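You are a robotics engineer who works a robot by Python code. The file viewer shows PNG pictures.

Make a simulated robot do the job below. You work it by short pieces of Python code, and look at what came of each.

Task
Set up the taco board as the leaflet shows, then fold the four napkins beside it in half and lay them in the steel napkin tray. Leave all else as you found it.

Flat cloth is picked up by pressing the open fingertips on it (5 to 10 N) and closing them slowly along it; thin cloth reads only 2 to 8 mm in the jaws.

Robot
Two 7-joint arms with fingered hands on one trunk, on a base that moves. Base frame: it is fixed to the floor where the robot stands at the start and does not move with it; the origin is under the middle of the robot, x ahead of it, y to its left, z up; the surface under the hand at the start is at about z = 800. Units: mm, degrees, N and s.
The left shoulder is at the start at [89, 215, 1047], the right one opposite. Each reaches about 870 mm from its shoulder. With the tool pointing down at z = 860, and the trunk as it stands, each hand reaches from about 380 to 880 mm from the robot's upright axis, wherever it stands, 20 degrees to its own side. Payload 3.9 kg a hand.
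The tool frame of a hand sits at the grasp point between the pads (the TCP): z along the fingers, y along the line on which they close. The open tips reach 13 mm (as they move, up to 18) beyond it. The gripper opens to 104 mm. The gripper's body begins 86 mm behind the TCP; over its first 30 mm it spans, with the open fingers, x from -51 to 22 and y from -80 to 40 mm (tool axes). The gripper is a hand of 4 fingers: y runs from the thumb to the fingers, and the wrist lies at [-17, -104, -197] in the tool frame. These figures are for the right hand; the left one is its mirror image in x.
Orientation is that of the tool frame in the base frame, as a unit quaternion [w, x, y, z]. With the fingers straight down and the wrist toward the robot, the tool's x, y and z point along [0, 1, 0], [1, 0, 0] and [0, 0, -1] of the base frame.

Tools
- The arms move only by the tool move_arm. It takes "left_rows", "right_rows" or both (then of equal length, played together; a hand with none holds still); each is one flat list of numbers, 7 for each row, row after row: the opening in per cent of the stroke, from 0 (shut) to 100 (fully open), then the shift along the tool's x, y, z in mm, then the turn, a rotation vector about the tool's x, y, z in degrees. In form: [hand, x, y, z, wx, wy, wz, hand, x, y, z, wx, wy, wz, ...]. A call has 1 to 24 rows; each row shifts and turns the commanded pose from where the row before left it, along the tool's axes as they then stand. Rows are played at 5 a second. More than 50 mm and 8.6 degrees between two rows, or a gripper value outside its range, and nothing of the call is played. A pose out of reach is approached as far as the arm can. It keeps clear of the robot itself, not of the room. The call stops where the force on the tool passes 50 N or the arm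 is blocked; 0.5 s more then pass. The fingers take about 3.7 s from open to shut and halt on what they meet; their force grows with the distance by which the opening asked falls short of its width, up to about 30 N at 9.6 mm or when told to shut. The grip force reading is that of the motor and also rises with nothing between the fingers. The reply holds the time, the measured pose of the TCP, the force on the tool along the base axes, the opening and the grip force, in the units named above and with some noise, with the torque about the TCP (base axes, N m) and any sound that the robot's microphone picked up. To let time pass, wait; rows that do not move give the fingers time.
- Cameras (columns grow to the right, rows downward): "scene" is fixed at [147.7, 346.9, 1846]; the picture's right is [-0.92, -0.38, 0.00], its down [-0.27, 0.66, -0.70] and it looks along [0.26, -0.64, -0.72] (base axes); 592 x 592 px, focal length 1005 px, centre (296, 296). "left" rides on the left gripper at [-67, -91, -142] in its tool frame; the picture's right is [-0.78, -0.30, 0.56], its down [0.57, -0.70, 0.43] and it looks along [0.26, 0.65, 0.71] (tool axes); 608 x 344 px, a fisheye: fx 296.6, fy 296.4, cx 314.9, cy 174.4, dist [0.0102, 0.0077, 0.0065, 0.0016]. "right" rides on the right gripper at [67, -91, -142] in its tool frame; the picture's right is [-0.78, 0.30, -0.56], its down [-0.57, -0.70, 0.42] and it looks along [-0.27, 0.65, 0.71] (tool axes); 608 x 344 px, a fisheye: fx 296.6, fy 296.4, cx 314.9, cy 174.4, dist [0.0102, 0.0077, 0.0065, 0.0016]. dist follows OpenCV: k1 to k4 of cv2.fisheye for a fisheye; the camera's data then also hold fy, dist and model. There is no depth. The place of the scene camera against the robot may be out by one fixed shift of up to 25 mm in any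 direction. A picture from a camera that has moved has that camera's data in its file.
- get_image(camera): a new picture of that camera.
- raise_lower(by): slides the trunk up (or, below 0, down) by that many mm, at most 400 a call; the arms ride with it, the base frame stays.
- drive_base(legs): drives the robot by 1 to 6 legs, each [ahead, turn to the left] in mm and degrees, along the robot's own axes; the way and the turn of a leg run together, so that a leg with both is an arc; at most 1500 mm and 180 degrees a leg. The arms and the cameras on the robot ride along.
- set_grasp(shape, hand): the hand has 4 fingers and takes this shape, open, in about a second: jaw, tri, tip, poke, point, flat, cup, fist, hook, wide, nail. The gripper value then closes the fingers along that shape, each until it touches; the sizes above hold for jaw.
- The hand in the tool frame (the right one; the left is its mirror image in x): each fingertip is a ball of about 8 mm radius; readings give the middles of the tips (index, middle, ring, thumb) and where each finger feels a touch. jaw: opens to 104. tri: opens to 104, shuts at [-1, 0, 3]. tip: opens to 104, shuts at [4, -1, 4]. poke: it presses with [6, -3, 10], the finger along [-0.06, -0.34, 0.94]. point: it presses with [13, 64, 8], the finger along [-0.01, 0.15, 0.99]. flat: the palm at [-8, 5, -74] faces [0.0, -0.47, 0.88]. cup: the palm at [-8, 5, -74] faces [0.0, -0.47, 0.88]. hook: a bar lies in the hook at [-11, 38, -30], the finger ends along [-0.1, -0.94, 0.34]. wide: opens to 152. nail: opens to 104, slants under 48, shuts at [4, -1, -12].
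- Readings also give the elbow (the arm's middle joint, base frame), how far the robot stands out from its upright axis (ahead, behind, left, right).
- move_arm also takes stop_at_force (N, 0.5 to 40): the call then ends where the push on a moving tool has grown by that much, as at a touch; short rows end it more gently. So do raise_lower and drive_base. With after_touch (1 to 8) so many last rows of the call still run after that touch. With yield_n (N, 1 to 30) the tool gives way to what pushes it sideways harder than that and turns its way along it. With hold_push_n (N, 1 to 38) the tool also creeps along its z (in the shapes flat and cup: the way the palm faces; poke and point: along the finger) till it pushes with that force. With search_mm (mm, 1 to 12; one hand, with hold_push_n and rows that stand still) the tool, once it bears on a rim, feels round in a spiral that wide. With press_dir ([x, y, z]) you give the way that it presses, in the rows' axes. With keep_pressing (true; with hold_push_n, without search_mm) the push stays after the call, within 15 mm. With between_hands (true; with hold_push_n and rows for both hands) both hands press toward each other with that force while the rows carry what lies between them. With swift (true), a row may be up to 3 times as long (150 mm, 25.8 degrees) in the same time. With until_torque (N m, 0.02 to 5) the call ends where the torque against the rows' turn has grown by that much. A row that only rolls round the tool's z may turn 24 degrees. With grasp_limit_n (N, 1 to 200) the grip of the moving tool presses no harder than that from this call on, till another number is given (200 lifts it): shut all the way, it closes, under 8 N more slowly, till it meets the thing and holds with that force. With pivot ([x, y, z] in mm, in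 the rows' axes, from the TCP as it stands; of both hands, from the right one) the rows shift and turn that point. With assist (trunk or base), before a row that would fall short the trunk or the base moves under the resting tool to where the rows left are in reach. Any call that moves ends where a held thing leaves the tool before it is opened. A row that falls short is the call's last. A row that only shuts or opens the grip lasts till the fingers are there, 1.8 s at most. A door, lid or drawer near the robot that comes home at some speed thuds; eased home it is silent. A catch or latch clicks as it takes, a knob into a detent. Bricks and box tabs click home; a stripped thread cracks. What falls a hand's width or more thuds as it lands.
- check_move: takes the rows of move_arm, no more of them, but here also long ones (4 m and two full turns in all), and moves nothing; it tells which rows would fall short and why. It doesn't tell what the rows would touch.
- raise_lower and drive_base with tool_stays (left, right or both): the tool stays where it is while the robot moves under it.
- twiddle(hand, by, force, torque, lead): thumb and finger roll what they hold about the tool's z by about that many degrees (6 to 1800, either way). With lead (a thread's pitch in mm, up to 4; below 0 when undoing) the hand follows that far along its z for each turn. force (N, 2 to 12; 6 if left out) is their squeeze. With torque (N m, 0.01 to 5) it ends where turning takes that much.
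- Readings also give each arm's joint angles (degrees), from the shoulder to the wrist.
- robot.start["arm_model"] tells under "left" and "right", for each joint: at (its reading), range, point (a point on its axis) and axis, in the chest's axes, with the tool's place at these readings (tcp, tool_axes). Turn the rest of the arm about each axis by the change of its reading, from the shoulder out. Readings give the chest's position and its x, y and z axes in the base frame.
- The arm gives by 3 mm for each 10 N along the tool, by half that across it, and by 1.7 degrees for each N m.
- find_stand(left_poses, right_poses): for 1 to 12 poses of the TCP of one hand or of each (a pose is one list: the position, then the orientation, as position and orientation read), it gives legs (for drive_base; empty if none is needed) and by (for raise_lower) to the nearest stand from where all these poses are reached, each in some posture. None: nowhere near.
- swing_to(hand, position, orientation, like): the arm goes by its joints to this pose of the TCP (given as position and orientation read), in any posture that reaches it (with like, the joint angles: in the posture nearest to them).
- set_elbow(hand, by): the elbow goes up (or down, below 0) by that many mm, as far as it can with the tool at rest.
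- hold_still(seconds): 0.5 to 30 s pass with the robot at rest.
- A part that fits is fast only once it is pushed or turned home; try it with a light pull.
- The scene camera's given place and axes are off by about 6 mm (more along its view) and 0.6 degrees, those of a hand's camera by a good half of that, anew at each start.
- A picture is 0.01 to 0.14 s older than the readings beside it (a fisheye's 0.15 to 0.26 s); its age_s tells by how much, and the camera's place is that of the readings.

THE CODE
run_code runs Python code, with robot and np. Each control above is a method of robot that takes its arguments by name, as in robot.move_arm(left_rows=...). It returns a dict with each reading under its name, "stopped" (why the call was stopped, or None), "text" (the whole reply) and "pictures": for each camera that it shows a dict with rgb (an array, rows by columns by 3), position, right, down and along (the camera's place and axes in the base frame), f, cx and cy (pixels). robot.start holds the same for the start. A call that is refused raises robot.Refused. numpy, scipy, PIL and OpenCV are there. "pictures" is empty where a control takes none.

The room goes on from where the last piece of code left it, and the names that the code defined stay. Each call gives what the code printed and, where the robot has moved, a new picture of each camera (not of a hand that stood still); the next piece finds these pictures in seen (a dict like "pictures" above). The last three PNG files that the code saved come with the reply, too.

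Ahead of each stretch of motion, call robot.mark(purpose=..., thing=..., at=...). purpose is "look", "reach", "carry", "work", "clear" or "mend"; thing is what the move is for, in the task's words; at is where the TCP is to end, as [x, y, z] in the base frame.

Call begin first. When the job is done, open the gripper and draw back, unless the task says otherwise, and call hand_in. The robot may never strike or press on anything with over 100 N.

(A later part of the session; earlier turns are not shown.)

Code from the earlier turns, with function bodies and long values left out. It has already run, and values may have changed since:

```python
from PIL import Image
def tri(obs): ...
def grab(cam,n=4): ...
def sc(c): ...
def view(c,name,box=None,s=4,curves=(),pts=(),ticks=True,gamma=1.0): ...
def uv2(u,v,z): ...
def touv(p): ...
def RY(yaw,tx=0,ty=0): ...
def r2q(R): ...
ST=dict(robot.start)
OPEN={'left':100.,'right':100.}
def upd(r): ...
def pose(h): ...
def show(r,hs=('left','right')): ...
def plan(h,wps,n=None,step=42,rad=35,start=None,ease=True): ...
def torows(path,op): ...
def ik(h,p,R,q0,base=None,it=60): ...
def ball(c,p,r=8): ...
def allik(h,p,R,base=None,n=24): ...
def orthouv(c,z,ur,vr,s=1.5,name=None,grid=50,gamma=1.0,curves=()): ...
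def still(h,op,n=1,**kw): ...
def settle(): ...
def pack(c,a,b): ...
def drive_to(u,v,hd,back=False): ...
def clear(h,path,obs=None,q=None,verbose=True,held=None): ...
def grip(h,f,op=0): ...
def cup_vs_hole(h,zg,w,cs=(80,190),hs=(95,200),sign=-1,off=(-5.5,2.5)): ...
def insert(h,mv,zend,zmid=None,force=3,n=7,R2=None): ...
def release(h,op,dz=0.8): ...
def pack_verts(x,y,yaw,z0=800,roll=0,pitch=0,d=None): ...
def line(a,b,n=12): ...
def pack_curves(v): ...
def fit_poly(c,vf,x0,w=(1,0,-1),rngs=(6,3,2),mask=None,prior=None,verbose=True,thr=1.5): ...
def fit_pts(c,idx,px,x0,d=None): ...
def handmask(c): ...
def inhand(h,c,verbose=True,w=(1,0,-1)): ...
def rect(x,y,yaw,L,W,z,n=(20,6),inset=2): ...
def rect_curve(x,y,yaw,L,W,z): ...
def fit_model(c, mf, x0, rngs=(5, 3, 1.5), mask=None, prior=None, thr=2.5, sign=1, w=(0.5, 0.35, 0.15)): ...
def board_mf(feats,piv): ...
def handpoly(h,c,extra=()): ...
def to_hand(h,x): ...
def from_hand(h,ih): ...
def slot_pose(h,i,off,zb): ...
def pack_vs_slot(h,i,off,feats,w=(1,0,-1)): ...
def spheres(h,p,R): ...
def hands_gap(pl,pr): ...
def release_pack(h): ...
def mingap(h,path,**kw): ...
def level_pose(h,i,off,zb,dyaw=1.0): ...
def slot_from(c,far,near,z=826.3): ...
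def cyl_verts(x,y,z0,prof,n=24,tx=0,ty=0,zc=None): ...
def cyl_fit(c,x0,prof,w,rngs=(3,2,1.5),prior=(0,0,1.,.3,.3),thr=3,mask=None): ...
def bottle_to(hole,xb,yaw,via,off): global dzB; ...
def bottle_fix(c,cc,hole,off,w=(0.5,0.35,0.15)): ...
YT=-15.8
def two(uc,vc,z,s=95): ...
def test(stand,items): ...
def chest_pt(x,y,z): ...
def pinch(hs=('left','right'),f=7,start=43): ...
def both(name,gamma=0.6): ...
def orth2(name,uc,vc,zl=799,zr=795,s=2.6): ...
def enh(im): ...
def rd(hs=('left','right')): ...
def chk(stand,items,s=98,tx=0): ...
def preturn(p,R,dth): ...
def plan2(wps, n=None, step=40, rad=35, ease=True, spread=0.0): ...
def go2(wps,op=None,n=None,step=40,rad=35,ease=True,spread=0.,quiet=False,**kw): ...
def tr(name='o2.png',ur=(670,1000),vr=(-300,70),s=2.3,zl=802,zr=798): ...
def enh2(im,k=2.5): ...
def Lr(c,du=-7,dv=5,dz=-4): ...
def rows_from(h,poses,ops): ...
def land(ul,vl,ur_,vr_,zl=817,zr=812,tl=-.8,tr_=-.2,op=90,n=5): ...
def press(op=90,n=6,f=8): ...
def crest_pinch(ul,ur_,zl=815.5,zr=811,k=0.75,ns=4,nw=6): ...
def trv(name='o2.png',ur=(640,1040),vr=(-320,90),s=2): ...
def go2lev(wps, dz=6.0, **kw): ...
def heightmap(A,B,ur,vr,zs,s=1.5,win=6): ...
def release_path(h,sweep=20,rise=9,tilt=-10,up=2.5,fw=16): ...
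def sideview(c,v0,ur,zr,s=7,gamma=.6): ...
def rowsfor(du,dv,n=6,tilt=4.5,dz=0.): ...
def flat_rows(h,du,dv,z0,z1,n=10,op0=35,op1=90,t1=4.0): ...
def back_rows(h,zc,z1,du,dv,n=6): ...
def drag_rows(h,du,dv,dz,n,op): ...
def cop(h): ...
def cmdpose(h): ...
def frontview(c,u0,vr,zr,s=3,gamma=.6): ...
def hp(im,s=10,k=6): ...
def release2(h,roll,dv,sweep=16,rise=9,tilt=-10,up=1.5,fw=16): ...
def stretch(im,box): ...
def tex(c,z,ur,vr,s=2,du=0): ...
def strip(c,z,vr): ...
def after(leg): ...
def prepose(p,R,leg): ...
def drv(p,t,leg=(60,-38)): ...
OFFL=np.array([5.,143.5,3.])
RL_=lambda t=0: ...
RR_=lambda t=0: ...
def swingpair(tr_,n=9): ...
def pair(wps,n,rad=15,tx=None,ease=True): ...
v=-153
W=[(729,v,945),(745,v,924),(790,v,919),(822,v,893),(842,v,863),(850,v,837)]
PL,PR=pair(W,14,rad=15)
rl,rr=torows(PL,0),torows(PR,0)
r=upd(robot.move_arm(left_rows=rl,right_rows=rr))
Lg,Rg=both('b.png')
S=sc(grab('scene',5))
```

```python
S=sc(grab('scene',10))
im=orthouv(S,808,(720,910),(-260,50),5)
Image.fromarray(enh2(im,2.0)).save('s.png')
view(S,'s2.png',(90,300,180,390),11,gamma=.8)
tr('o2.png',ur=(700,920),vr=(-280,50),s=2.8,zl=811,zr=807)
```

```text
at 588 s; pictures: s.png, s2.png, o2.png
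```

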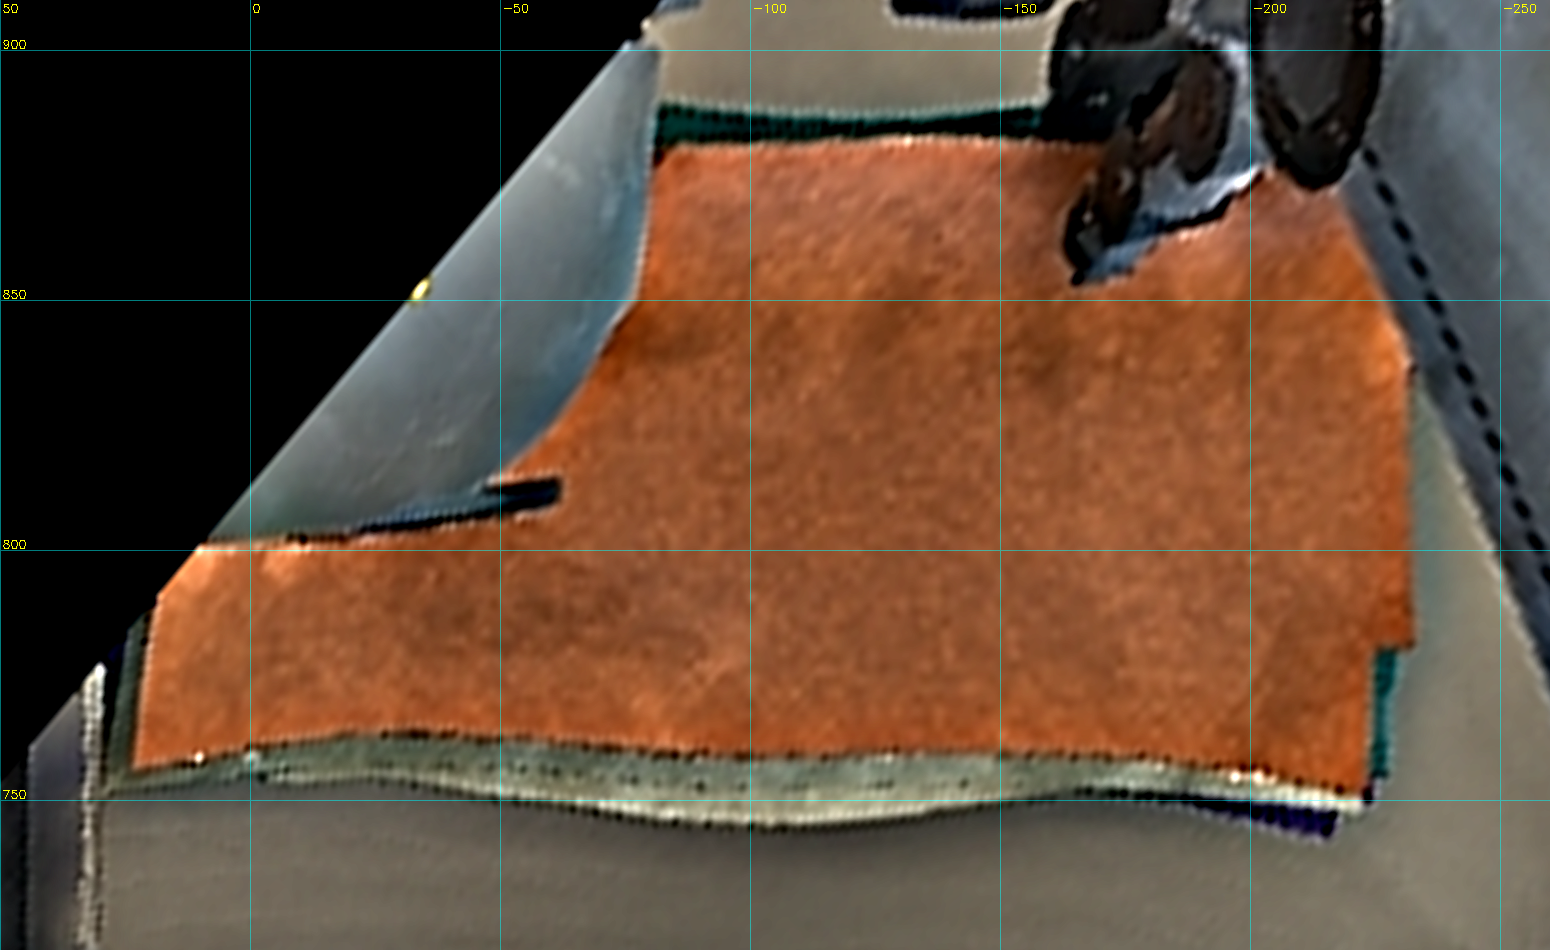

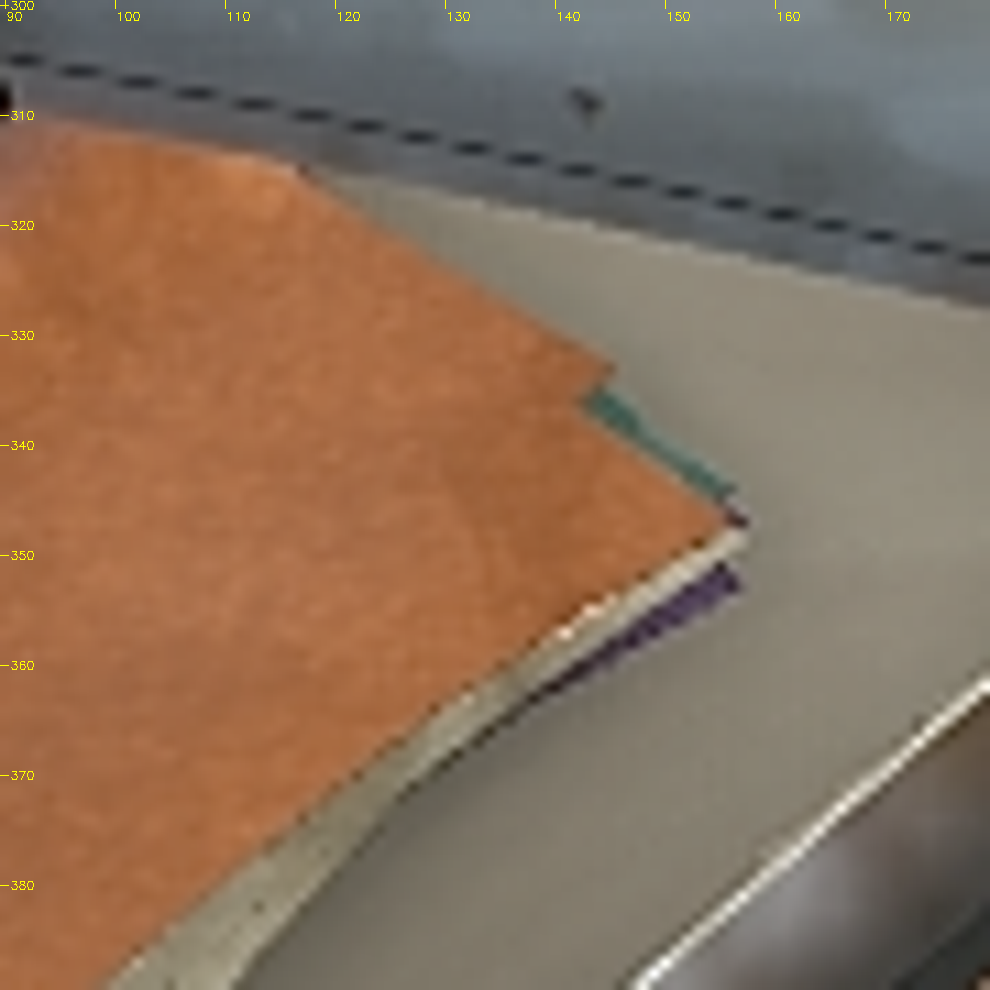

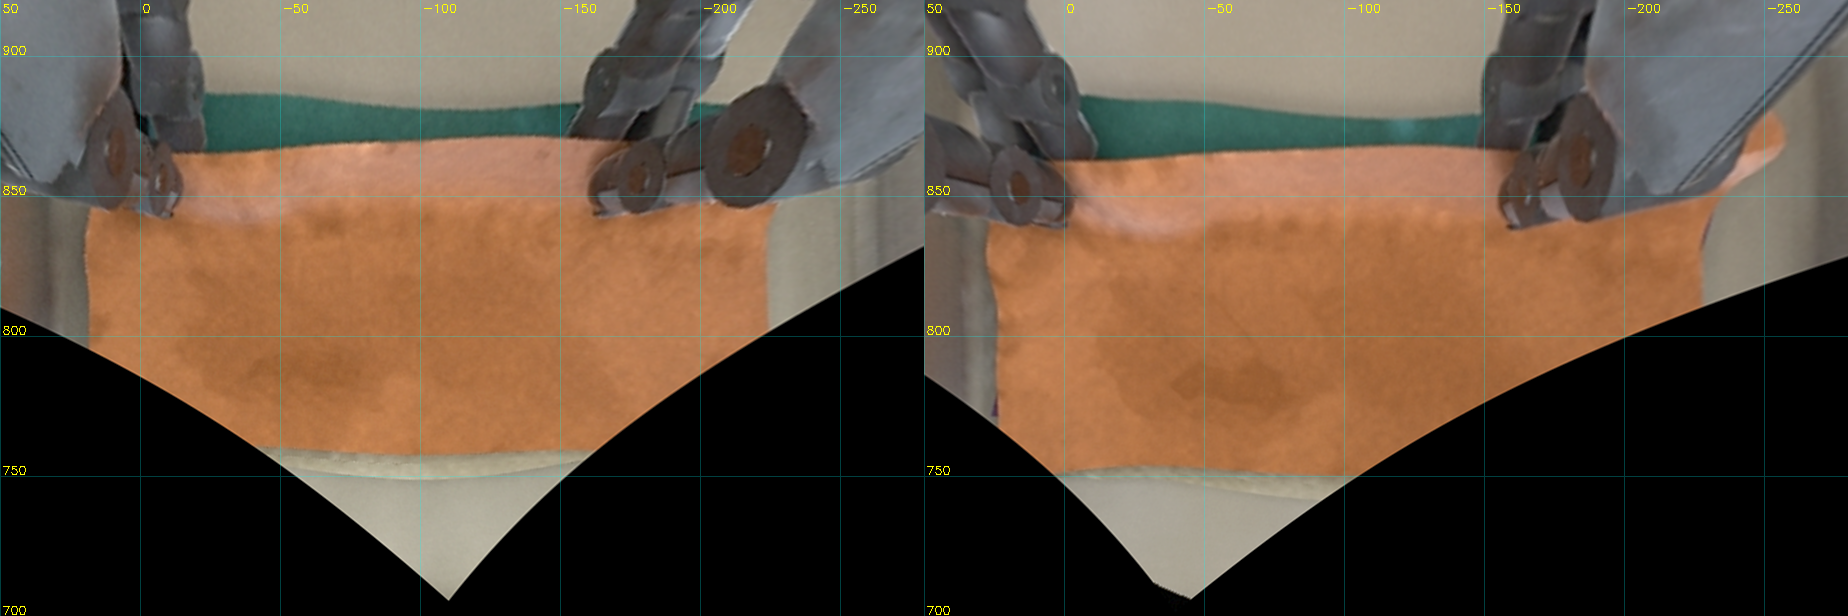

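```python
PL,PR=pair([(892,-153,835)],6,rad=5)
print(hands_gap(PL,PR)); mingap('right',PR)
rl,rr=torows(PL,0),torows(PR,0)
# with a further 25 mm for the release
ex=[0,0,25,-5,-5,0,0]
print(robot.check_move(left_rows=rl+ex,right_rows=rr+ex)['text'])
for h,P_ in (('left',PL),('right',PR)):
    q=ST[h+'_joint angles']
    for p,R in P_: q,e,pts,m=ik(h,p,R,q,it=25)
    print(h,np.round(q),e,pts[3].round())
```

```text
(6, 0, 'cam', 'cam')
margin 15 err 11.7 q [ 75.  25. -77.  29.  89. -39.   4.] {}
left hand would fall short: row 5, 6, 7 (row 5: the arm is stretched; short by 7.0 mm and 0.0 degrees; the last pose is in reach with the trunk moved by -150.0 mm; with assist the robot looks for a place from which the rows are in reach)
right hand would fall short: row 5, 6, 7 (row 5: the arm is stretched; short by 5.0 mm and 0.0 degrees; the last pose is in reach with the trunk moved by -150.0 mm; with assist the robot looks for a place from which the rows are in reach)
left fingertips at the last pose, as now bent (base frame): [[881.0, -269.0, 841.0], [886.0, -251.0, 839.0], [888.0, -222.0, 903.0], [869.0, -256.0, 839.0]]
right fingertips at the last pose, as now bent (base frame): [[844.0, -390.0, 837.0], [838.0, -407.0, 836.0], [823.0, -426.0, 902.0], [827.0, -393.0, 836.0]]
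left [  86.    4. -110.   29.   87.  -38.   67.] 11.506611775637055 [ 564.  105. 1116.]
right [ 75.  25. -77.  29.  89. -39.   4.] 11.695610345807598 [ 389. -237. 1104.]
at 588 s; pictures: scene
```

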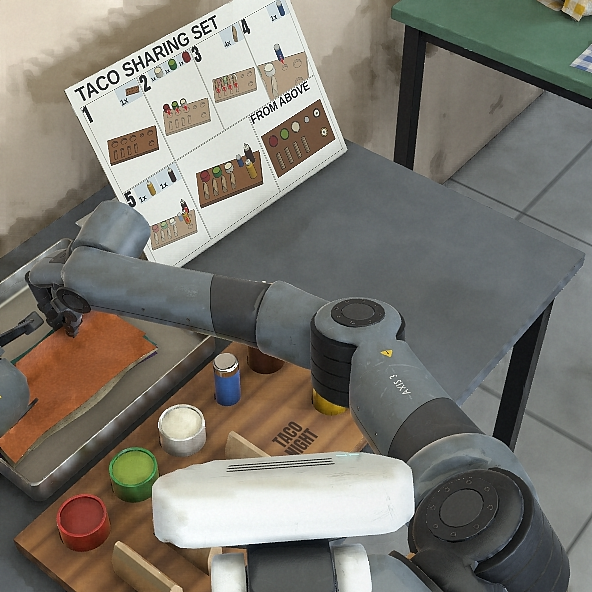

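```python
PL,PR=pair([(890,-153,836)],6,rad=5,tx=[-7])
print(hands_gap(PL,PR)); mingap('right',PR)
rl,rr=torows(PL,0),torows(PR,0)
ex=[0,0,16,-8,-5,0,0]
print(robot.check_move(left_rows=rl+ex,right_rows=rr+ex)['text'])
for h,P_ in (('left',PL),('right',PR)):
    q=ST[h+'_joint angles']
    for p,R in P_: q,e,pts,m=ik(h,p,R,q,it=25)
    print(h,np.round(q),e,pts[3].round())
```

```text
(6, 0, 'cam', 'cam')
margin 39 err 0.0 q [ 66.  29. -61.  41.  68. -37.  11.] {}
every row is in reach
left fingertips at the last pose, as now bent (base frame): [[870.0, -264.0, 847.0], [875.0, -247.0, 844.0], [870.0, -215.0, 907.0], [858.0, -252.0, 843.0]]
right fingertips at the last pose, as now bent (base frame): [[832.0, -387.0, 843.0], [826.0, -404.0, 842.0], [804.0, -421.0, 906.0], [815.0, -390.0, 840.0]]
left [ 77.   8. -85.  36.  48. -43.  76.] 2.5423304598425347e-13 [ 577.  129. 1086.]
right [ 66.  29. -61.  41.  68. -37.  11.] 6.174104259642937e-13 [ 360. -261. 1076.]
at 588 s; pictures: scene
```

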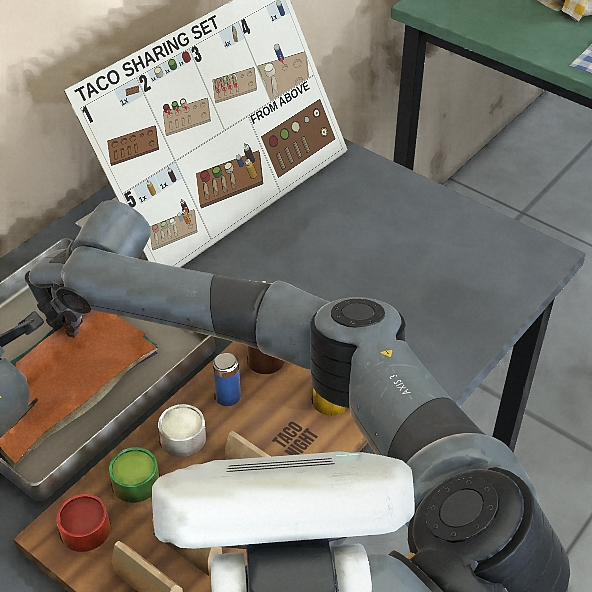

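```python
robot.mark(purpose='work',thing='orange napkin',at=[float(x) for x in PR[-1][0]])
r=upd(robot.move_arm(left_rows=rl,right_rows=rr)); show(r)
S=sc(grab('scene',8))
Image.fromarray(enh2(orthouv(S,808,(720,930),(-260,50),5),2.0)).save('s.png')
Lg,Rg=both('b.png')
```

```text
t 589.8 stopped: None base [176.8, 154.9, -28.3] chest z 1151.4
left [ 858.5 -252.1  839.1] uv [894.7  -8.8 839.1] yaw -21.7 z [ 0.06  -0.175 -0.983] F [-0.1, -0.6, -0.6] T [0.01, -0.03, 0.02] w 0.0 g 18.0 
   tips [[-6.9, 0.1, 2.8], [11.0, -2.1, 3.2], [29.7, -5.3, -64.6], [-0.5, -16.2, 3.3]] q [82.3, 9.8, -100.1, 39.1, 58.6, -39.1, 82.0] elbow [582.8, 128.9, 1107.8]
right [ 814.5 -389.   836.6] uv [ 889.6 -152.5  836.6] yaw -13.4 z [ 0.128  0.012 -0.992] F [-0.5, 0.9, -0.2] T [-0.07, -0.08, -0.06] w 0.0 g 18.1 
   tips [[6.9, 0.7, 3.6], [-11.7, -1.0, 4.5], [-29.9, -5.1, -64.3], [0.3, -14.9, 3.7]] q [66.6, 29.7, -61.8, 42.2, 67.9, -36.6, 12.3] elbow [358.9, -263.2, 1076.9]
   left joints allow a turn about the tool's z of : [30.0, -10.0]
   right joints allow a turn about the tool's z of : [20.0, 0.0]
at 590 s; pictures: scene, right, left, s.png, b.png
```

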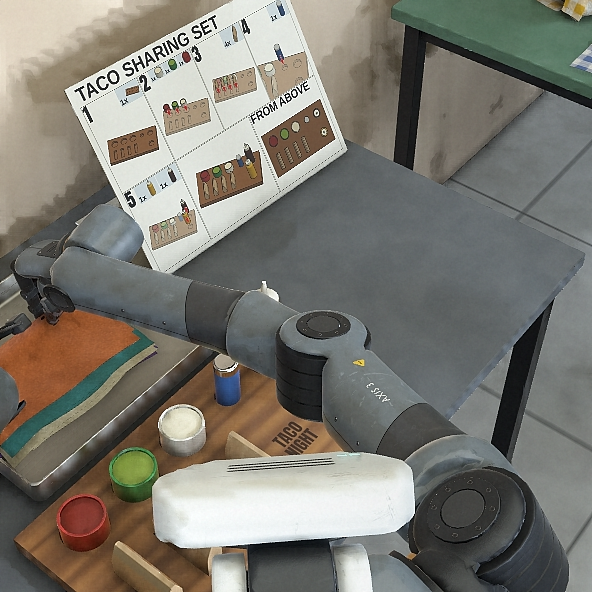

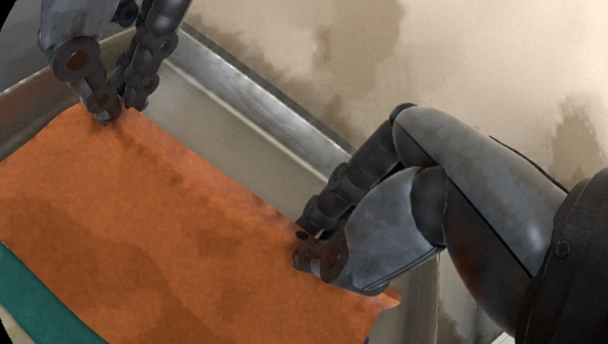

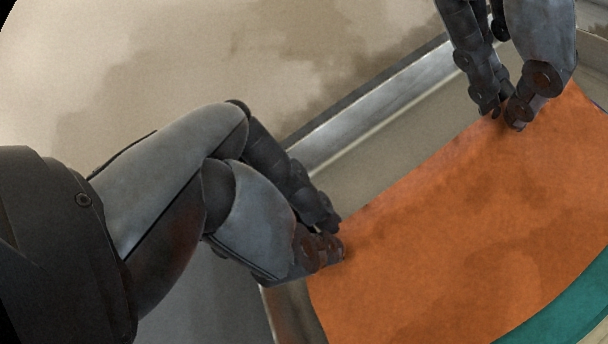

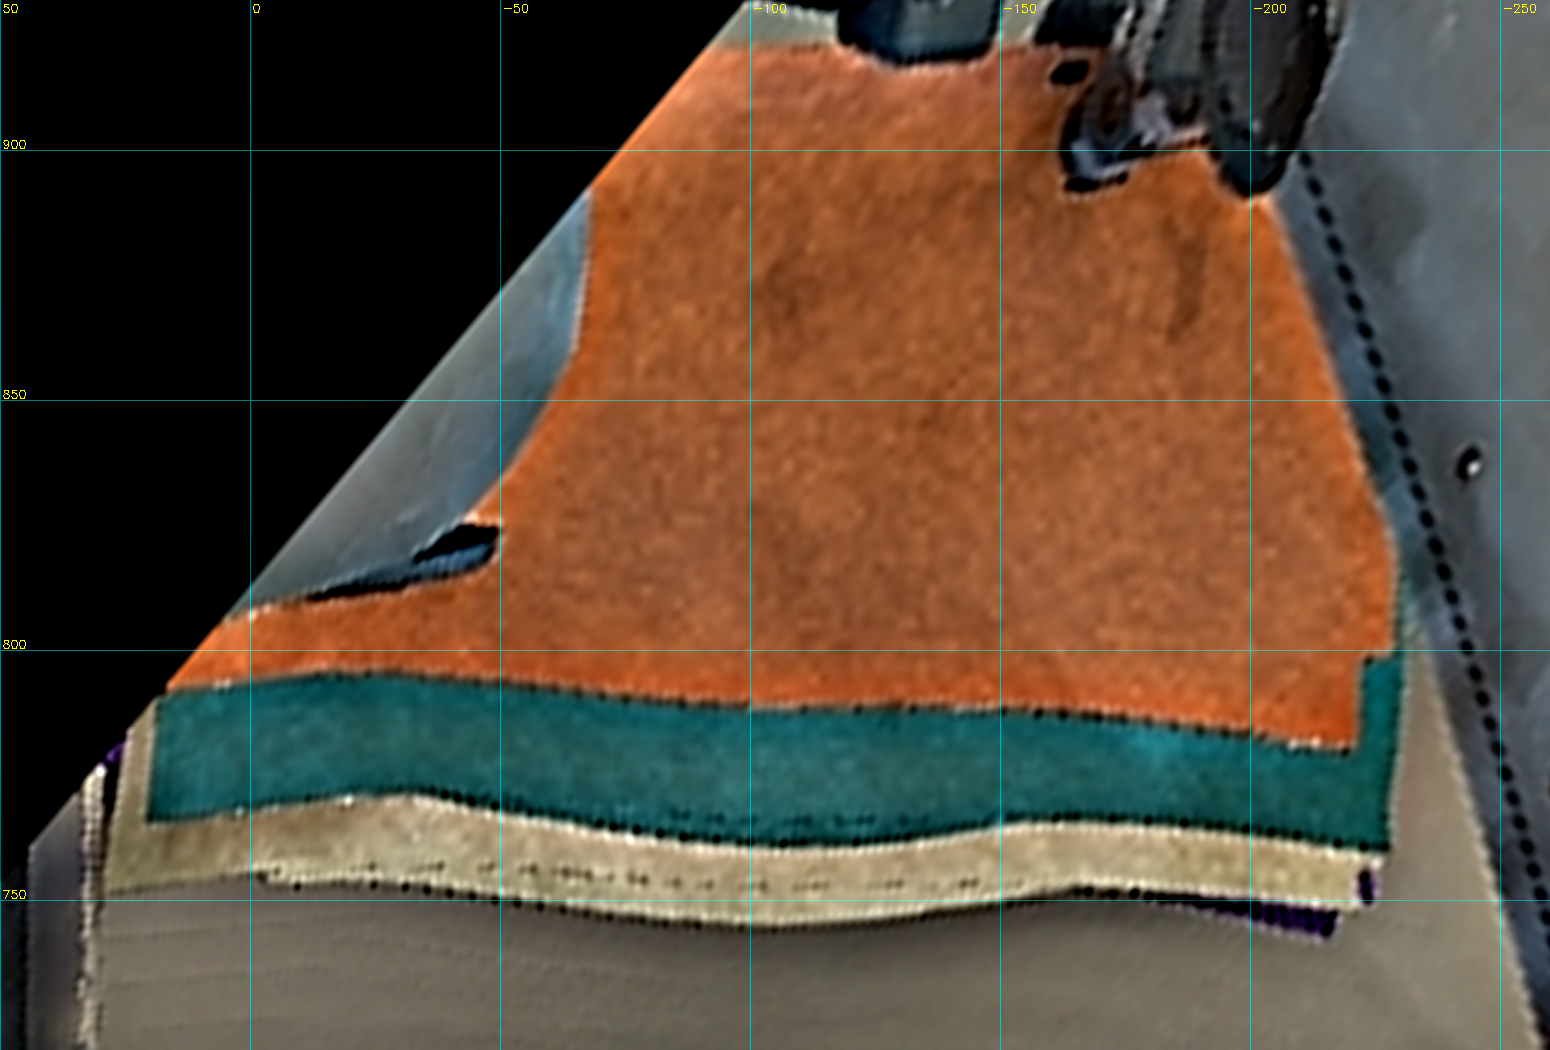

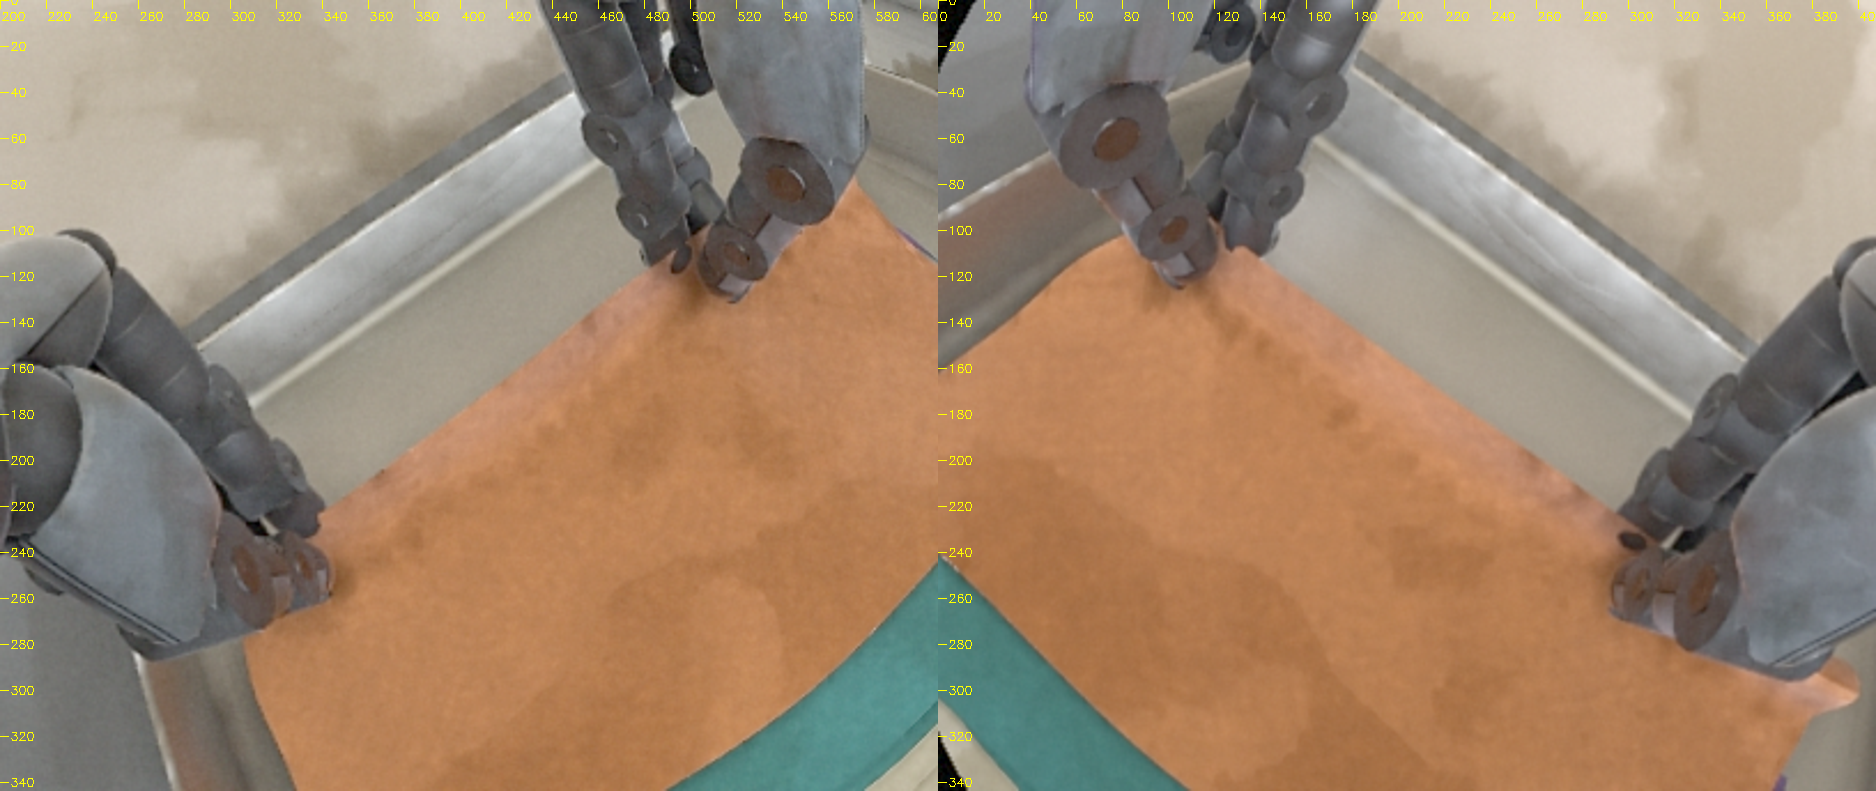

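```python
def release3(h,roll,dv,t0=-7,t1=-10,tilt=-14,sweep=9,rise=9,up=1.0,fw=14):
    p,R=pose(h); u,v,z=touv(p); out=[]; y0=YT-6 if h=='left' else YT+2.5
    for i in range(1,6): t=i/5; out.append((uv2(u+fw*t,v,z+up*min(1,t*2.5)),RY(y0,t0+(t1-t0)*t,roll)))
    z+=up
    for i in range(1,4): t=i/3; out.append((uv2(u+fw+sweep*t,v,z+rise*t),RY(y0,t1+(tilt-t1)*t,roll)))
    out.append((uv2(u+fw+sweep,v,z+28),RY(y0,tilt+1,roll)))
    out.append((uv2(u+4,v+dv*.45,z+58),RY((y0+YT)/2,-8,roll*.6)))
    out.append((uv2(u-28,v+dv*.9,z+86),RY(YT,-3,roll*.15)))
    out.append((uv2(u-50,v+dv,z+98),RY(YT,0)))
    return [(p,R)]+out
PL=release3('left',-8,24); PR=release3('right',2.5,-34)
ops=[34]*8+[40,50,60,70]
print(hands_gap(PL,PR)); mingap('right',PR)
rl,rr=torows(PL,ops),torows(PR,ops)
for x in (rl,rr): print(np.linalg.norm(np.array(x).reshape(-1,7)[:,1:4],axis=1).round(),np.linalg.norm(np.array(x).reshape(-1,7)[:,4:],axis=1).round(1))
print(robot.check_move(left_rows=rl,right_rows=rr)['text'])
```

```text
(9, 0, 'cam', 'cam')
margin 34 err 0.0 q [ 68.  46. -57.  66.  65. -57.  21.] {}
[ 3.  3.  3.  3.  3.  4.  4.  4. 19. 37. 44. 25.] [0.6 0.6 0.6 0.6 0.6 1.3 1.3 1.3 1.  6.9 7.  3.2]
[ 3.  3.  3.  3.  3.  4.  4.  4. 19. 39. 45. 25.] [0.6 0.6 0.6 0.6 0.6 1.3 1.3 1.3 1.  5.3 5.3 3. ]
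every row is in reach
left fingertips at the last pose, as now bent (base frame): [[815.0, -223.0, 935.0], [818.0, -205.0, 935.0], [821.0, -186.0, 1003.0], [802.0, -211.0, 936.0]]
right fingertips at the last pose, as now bent (base frame): [[760.0, -402.0, 931.0], [753.0, -419.0, 931.0], [744.0, -436.0, 999.0], [742.0, -404.0, 932.0]]
at 590 s; pictures: scene
```

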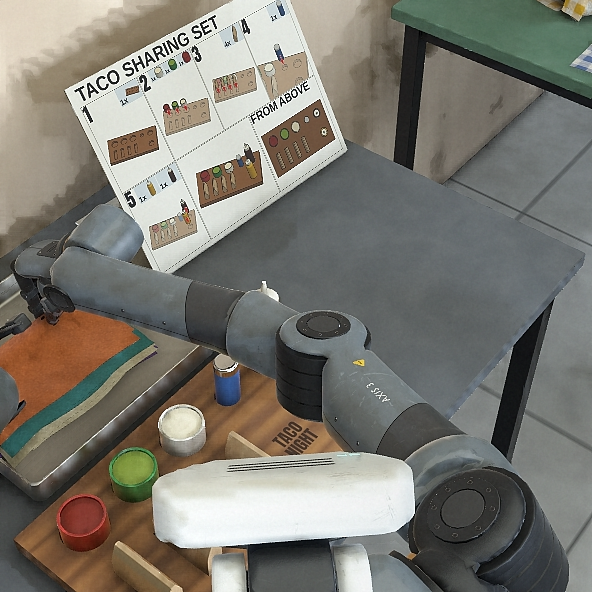

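```python
robot.mark(purpose='clear',thing='orange napkin',at=[float(x) for x in PR[9][0]])
r=upd(robot.move_arm(left_rows=rl[:63],right_rows=rr[:63])); show(r)
OPEN['left']=OPEN['right']=40.
Lg,Rg=both('b.png')
```

```text
t 592.2 stopped: None base [176.8, 154.9, -28.3] chest z 1151.4
left [ 880.7 -259.5  867.9] uv [918.1  -9.9 867.9] yaw -21.7 z [ 0.149 -0.208 -0.967] F [0.0, -0.5, -0.8] T [0.0, -0.04, 0.04] w 39.6 g 0.1 
   tips [[-9.4, 27.6, 4.4], [11.3, 29.4, 3.6], [30.0, -7.0, -54.1], [-0.6, -28.9, 2.7]] q [83.2, 9.8, -100.3, 37.2, 52.9, -37.2, 85.1] elbow [583.1, 127.1, 1112.0]
right [ 836.9 -395.5  865.3] uv [ 913.  -152.7  865.3] yaw -13.2 z [ 0.232 -0.011 -0.973] F [-0.4, 0.3, 0.0] T [-0.03, -0.05, -0.03] w 40.5 g 0.0 
   tips [[8.8, 27.9, 4.0], [-10.9, 29.5, 4.3], [-30.0, -6.8, -54.4], [-0.4, -29.2, 2.9]] q [67.7, 29.1, -60.2, 41.0, 66.4, -31.9, 11.7] elbow [362.1, -260.9, 1081.9]
   left joints allow a turn about the tool's z of : [30.0, -10.0]
   right joints allow a turn about the tool's z of : [0.0, 0.0]
at 592 s; pictures: scene, right, left, b.png
```

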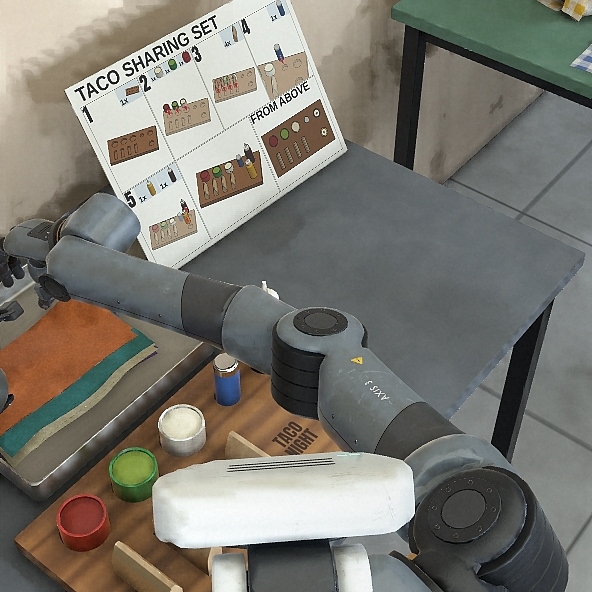

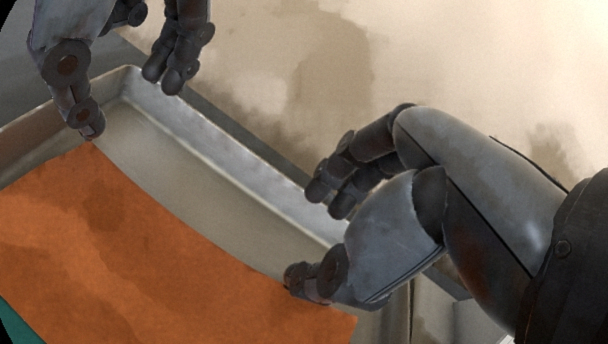

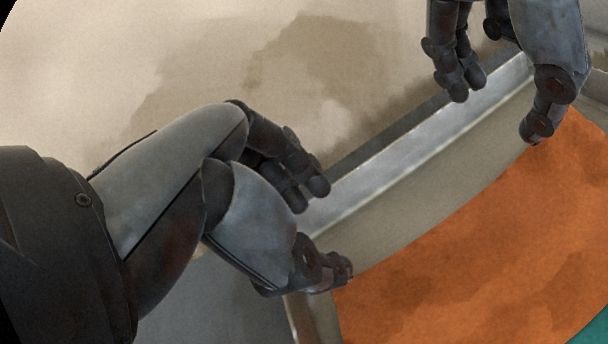

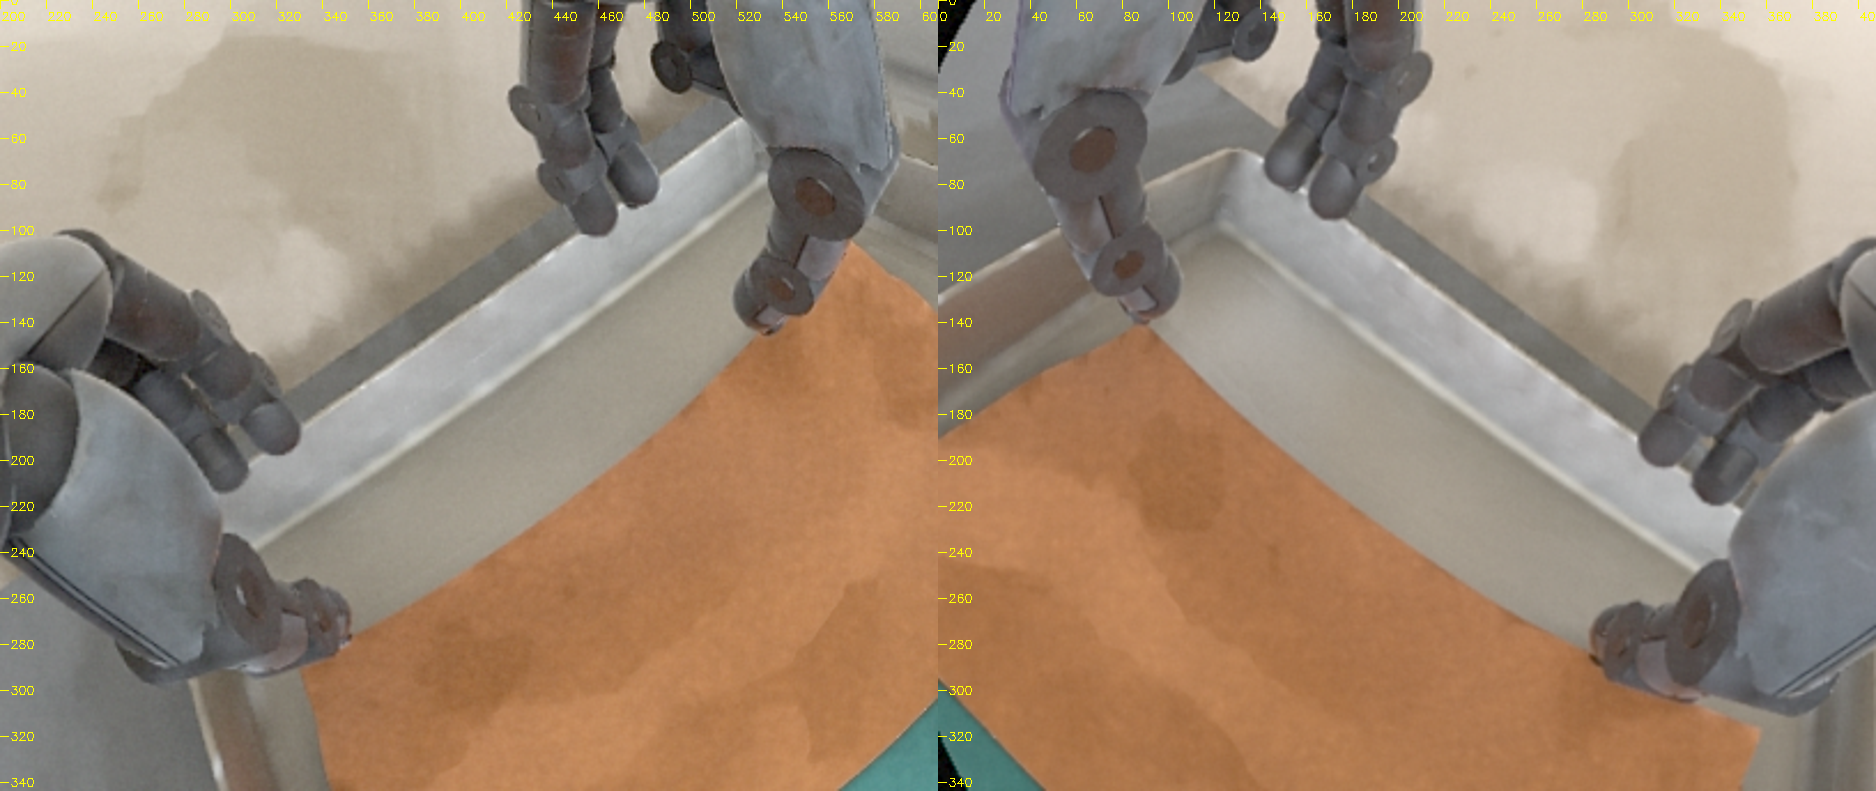

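```python
PL=plan('left',[(uv2(900,2,915),RY(YT-3,-9,-5)),(uv2(830,35,990),RY(YT,-2,0)),(uv2(740,60,1030),RY(YT,0,0))],n=9,rad=35)
PR=plan('right',[(uv2(895,-165,912),RY(YT+1,-9,1.5)),(uv2(825,-185,990),RY(YT,-2,0)),(uv2(735,-185,1030),RY(YT,0,0))],n=9,rad=35)
ops=[45,55,65,75,85,95,100,100,100]
print(hands_gap(PL,PR)); mingap('right',PR)
rl,rr=torows(PL,ops),torows(PR,ops)
for x in (rl,rr): print(np.linalg.norm(np.array(x).reshape(-1,7)[:,1:4],axis=1).round(),np.linalg.norm(np.array(x).reshape(-1,7)[:,4:],axis=1).round(1))
t=robot.check_move(left_rows=rl,right_rows=rr)['text']; print(t)
if 'every row is in reach' in t and mingap('right',PR)>15:
    robot.mark(purpose='clear',thing='orange napkin',at=[float(x) for x in PR[-1][0]])
    r=upd(robot.move_arm(left_rows=rl,right_rows=rr)); show(r); OPEN['left']=OPEN['right']=100.
    tr('o2.png',ur=(670,1000),vr=(-300,70),s=2.5,zl=810,zr=806)
    S=sc(grab('scene',8))
    Image.fromarray(enh2(orthouv(S,807,(720,940),(-260,50),5),2.0)).save('s.png')
```

```text
(11, 0, 'cam', 'cam')
margin 39 err 0.0 q [ 64.  70. -52. 100.  71. -66.  33.] {}
[17. 34. 34. 34. 34. 34. 34. 26. 12.] [1.9 3.6 3.2 2.9 2.5 1.3 0.7 0.5 0.2]
[17. 33. 33. 34. 33. 33. 34. 25. 12.] [1.5 2.9 2.5 2.3 2.  1.3 0.7 0.5 0.2]
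every row is in reach
left fingertips at the last pose, as now bent (base frame): [[752.0, -159.0, 1026.0], [759.0, -140.0, 1026.0], [729.0, -111.0, 1083.0], [700.0, -134.0, 1026.0]]
right fingertips at the last pose, as now bent (base frame): [[686.0, -378.0, 1026.0], [682.0, -397.0, 1026.0], [642.0, -406.0, 1084.0], [629.0, -371.0, 1027.0]]
margin 39 err 0.0 q [ 64.  70. -52. 100.  71. -66.  33.] {}
t 594.5 stopped: None base [176.8, 154.9, -28.3] chest z 1151.9
left [ 728.3 -142.6 1030. ] uv [ 739.6   61.1 1030. ] yaw -16.1 z [ 0.007 -0.002 -1.   ] F [-0.1, -0.3, -0.5] T [0.02, -0.03, 0.02] w 103.0 g 0.0 
   tips [[-11.8, 58.3, 2.6], [10.8, 59.1, 4.1], [30.0, -7.0, -54.1], [-0.7, -60.0, 0.9]] q [102.5, 44.6, -90.7, 102.1, 68.0, -77.0, 96.1] elbow [633.0, 254.0, 1262.9]
right [ 656.2 -378.5 1030. ] uv [ 734.5 -185.5 1030. ] yaw -16.1 z [ 0.003  0.002 -1.   ] F [-0.4, 0.4, -0.1] T [-0.06, -0.07, -0.02] w 95.3 g 0.0 
   tips [[12.4, 57.3, 2.4], [-10.5, 58.8, 3.7], [-30.0, -6.8, -54.4], [-0.2, -60.9, 1.4]] q [65.5, 70.7, -53.8, 99.8, 71.8, -64.6, 33.7] elbow [202.9, -364.0, 1166.9]
   left joints allow a turn about the tool's z of : [140.0, -90.0]
   right joints allow a turn about the tool's z of : [60.0, -90.0]
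at 602 s; pictures: scene, right, left, o2.png, s.png
```

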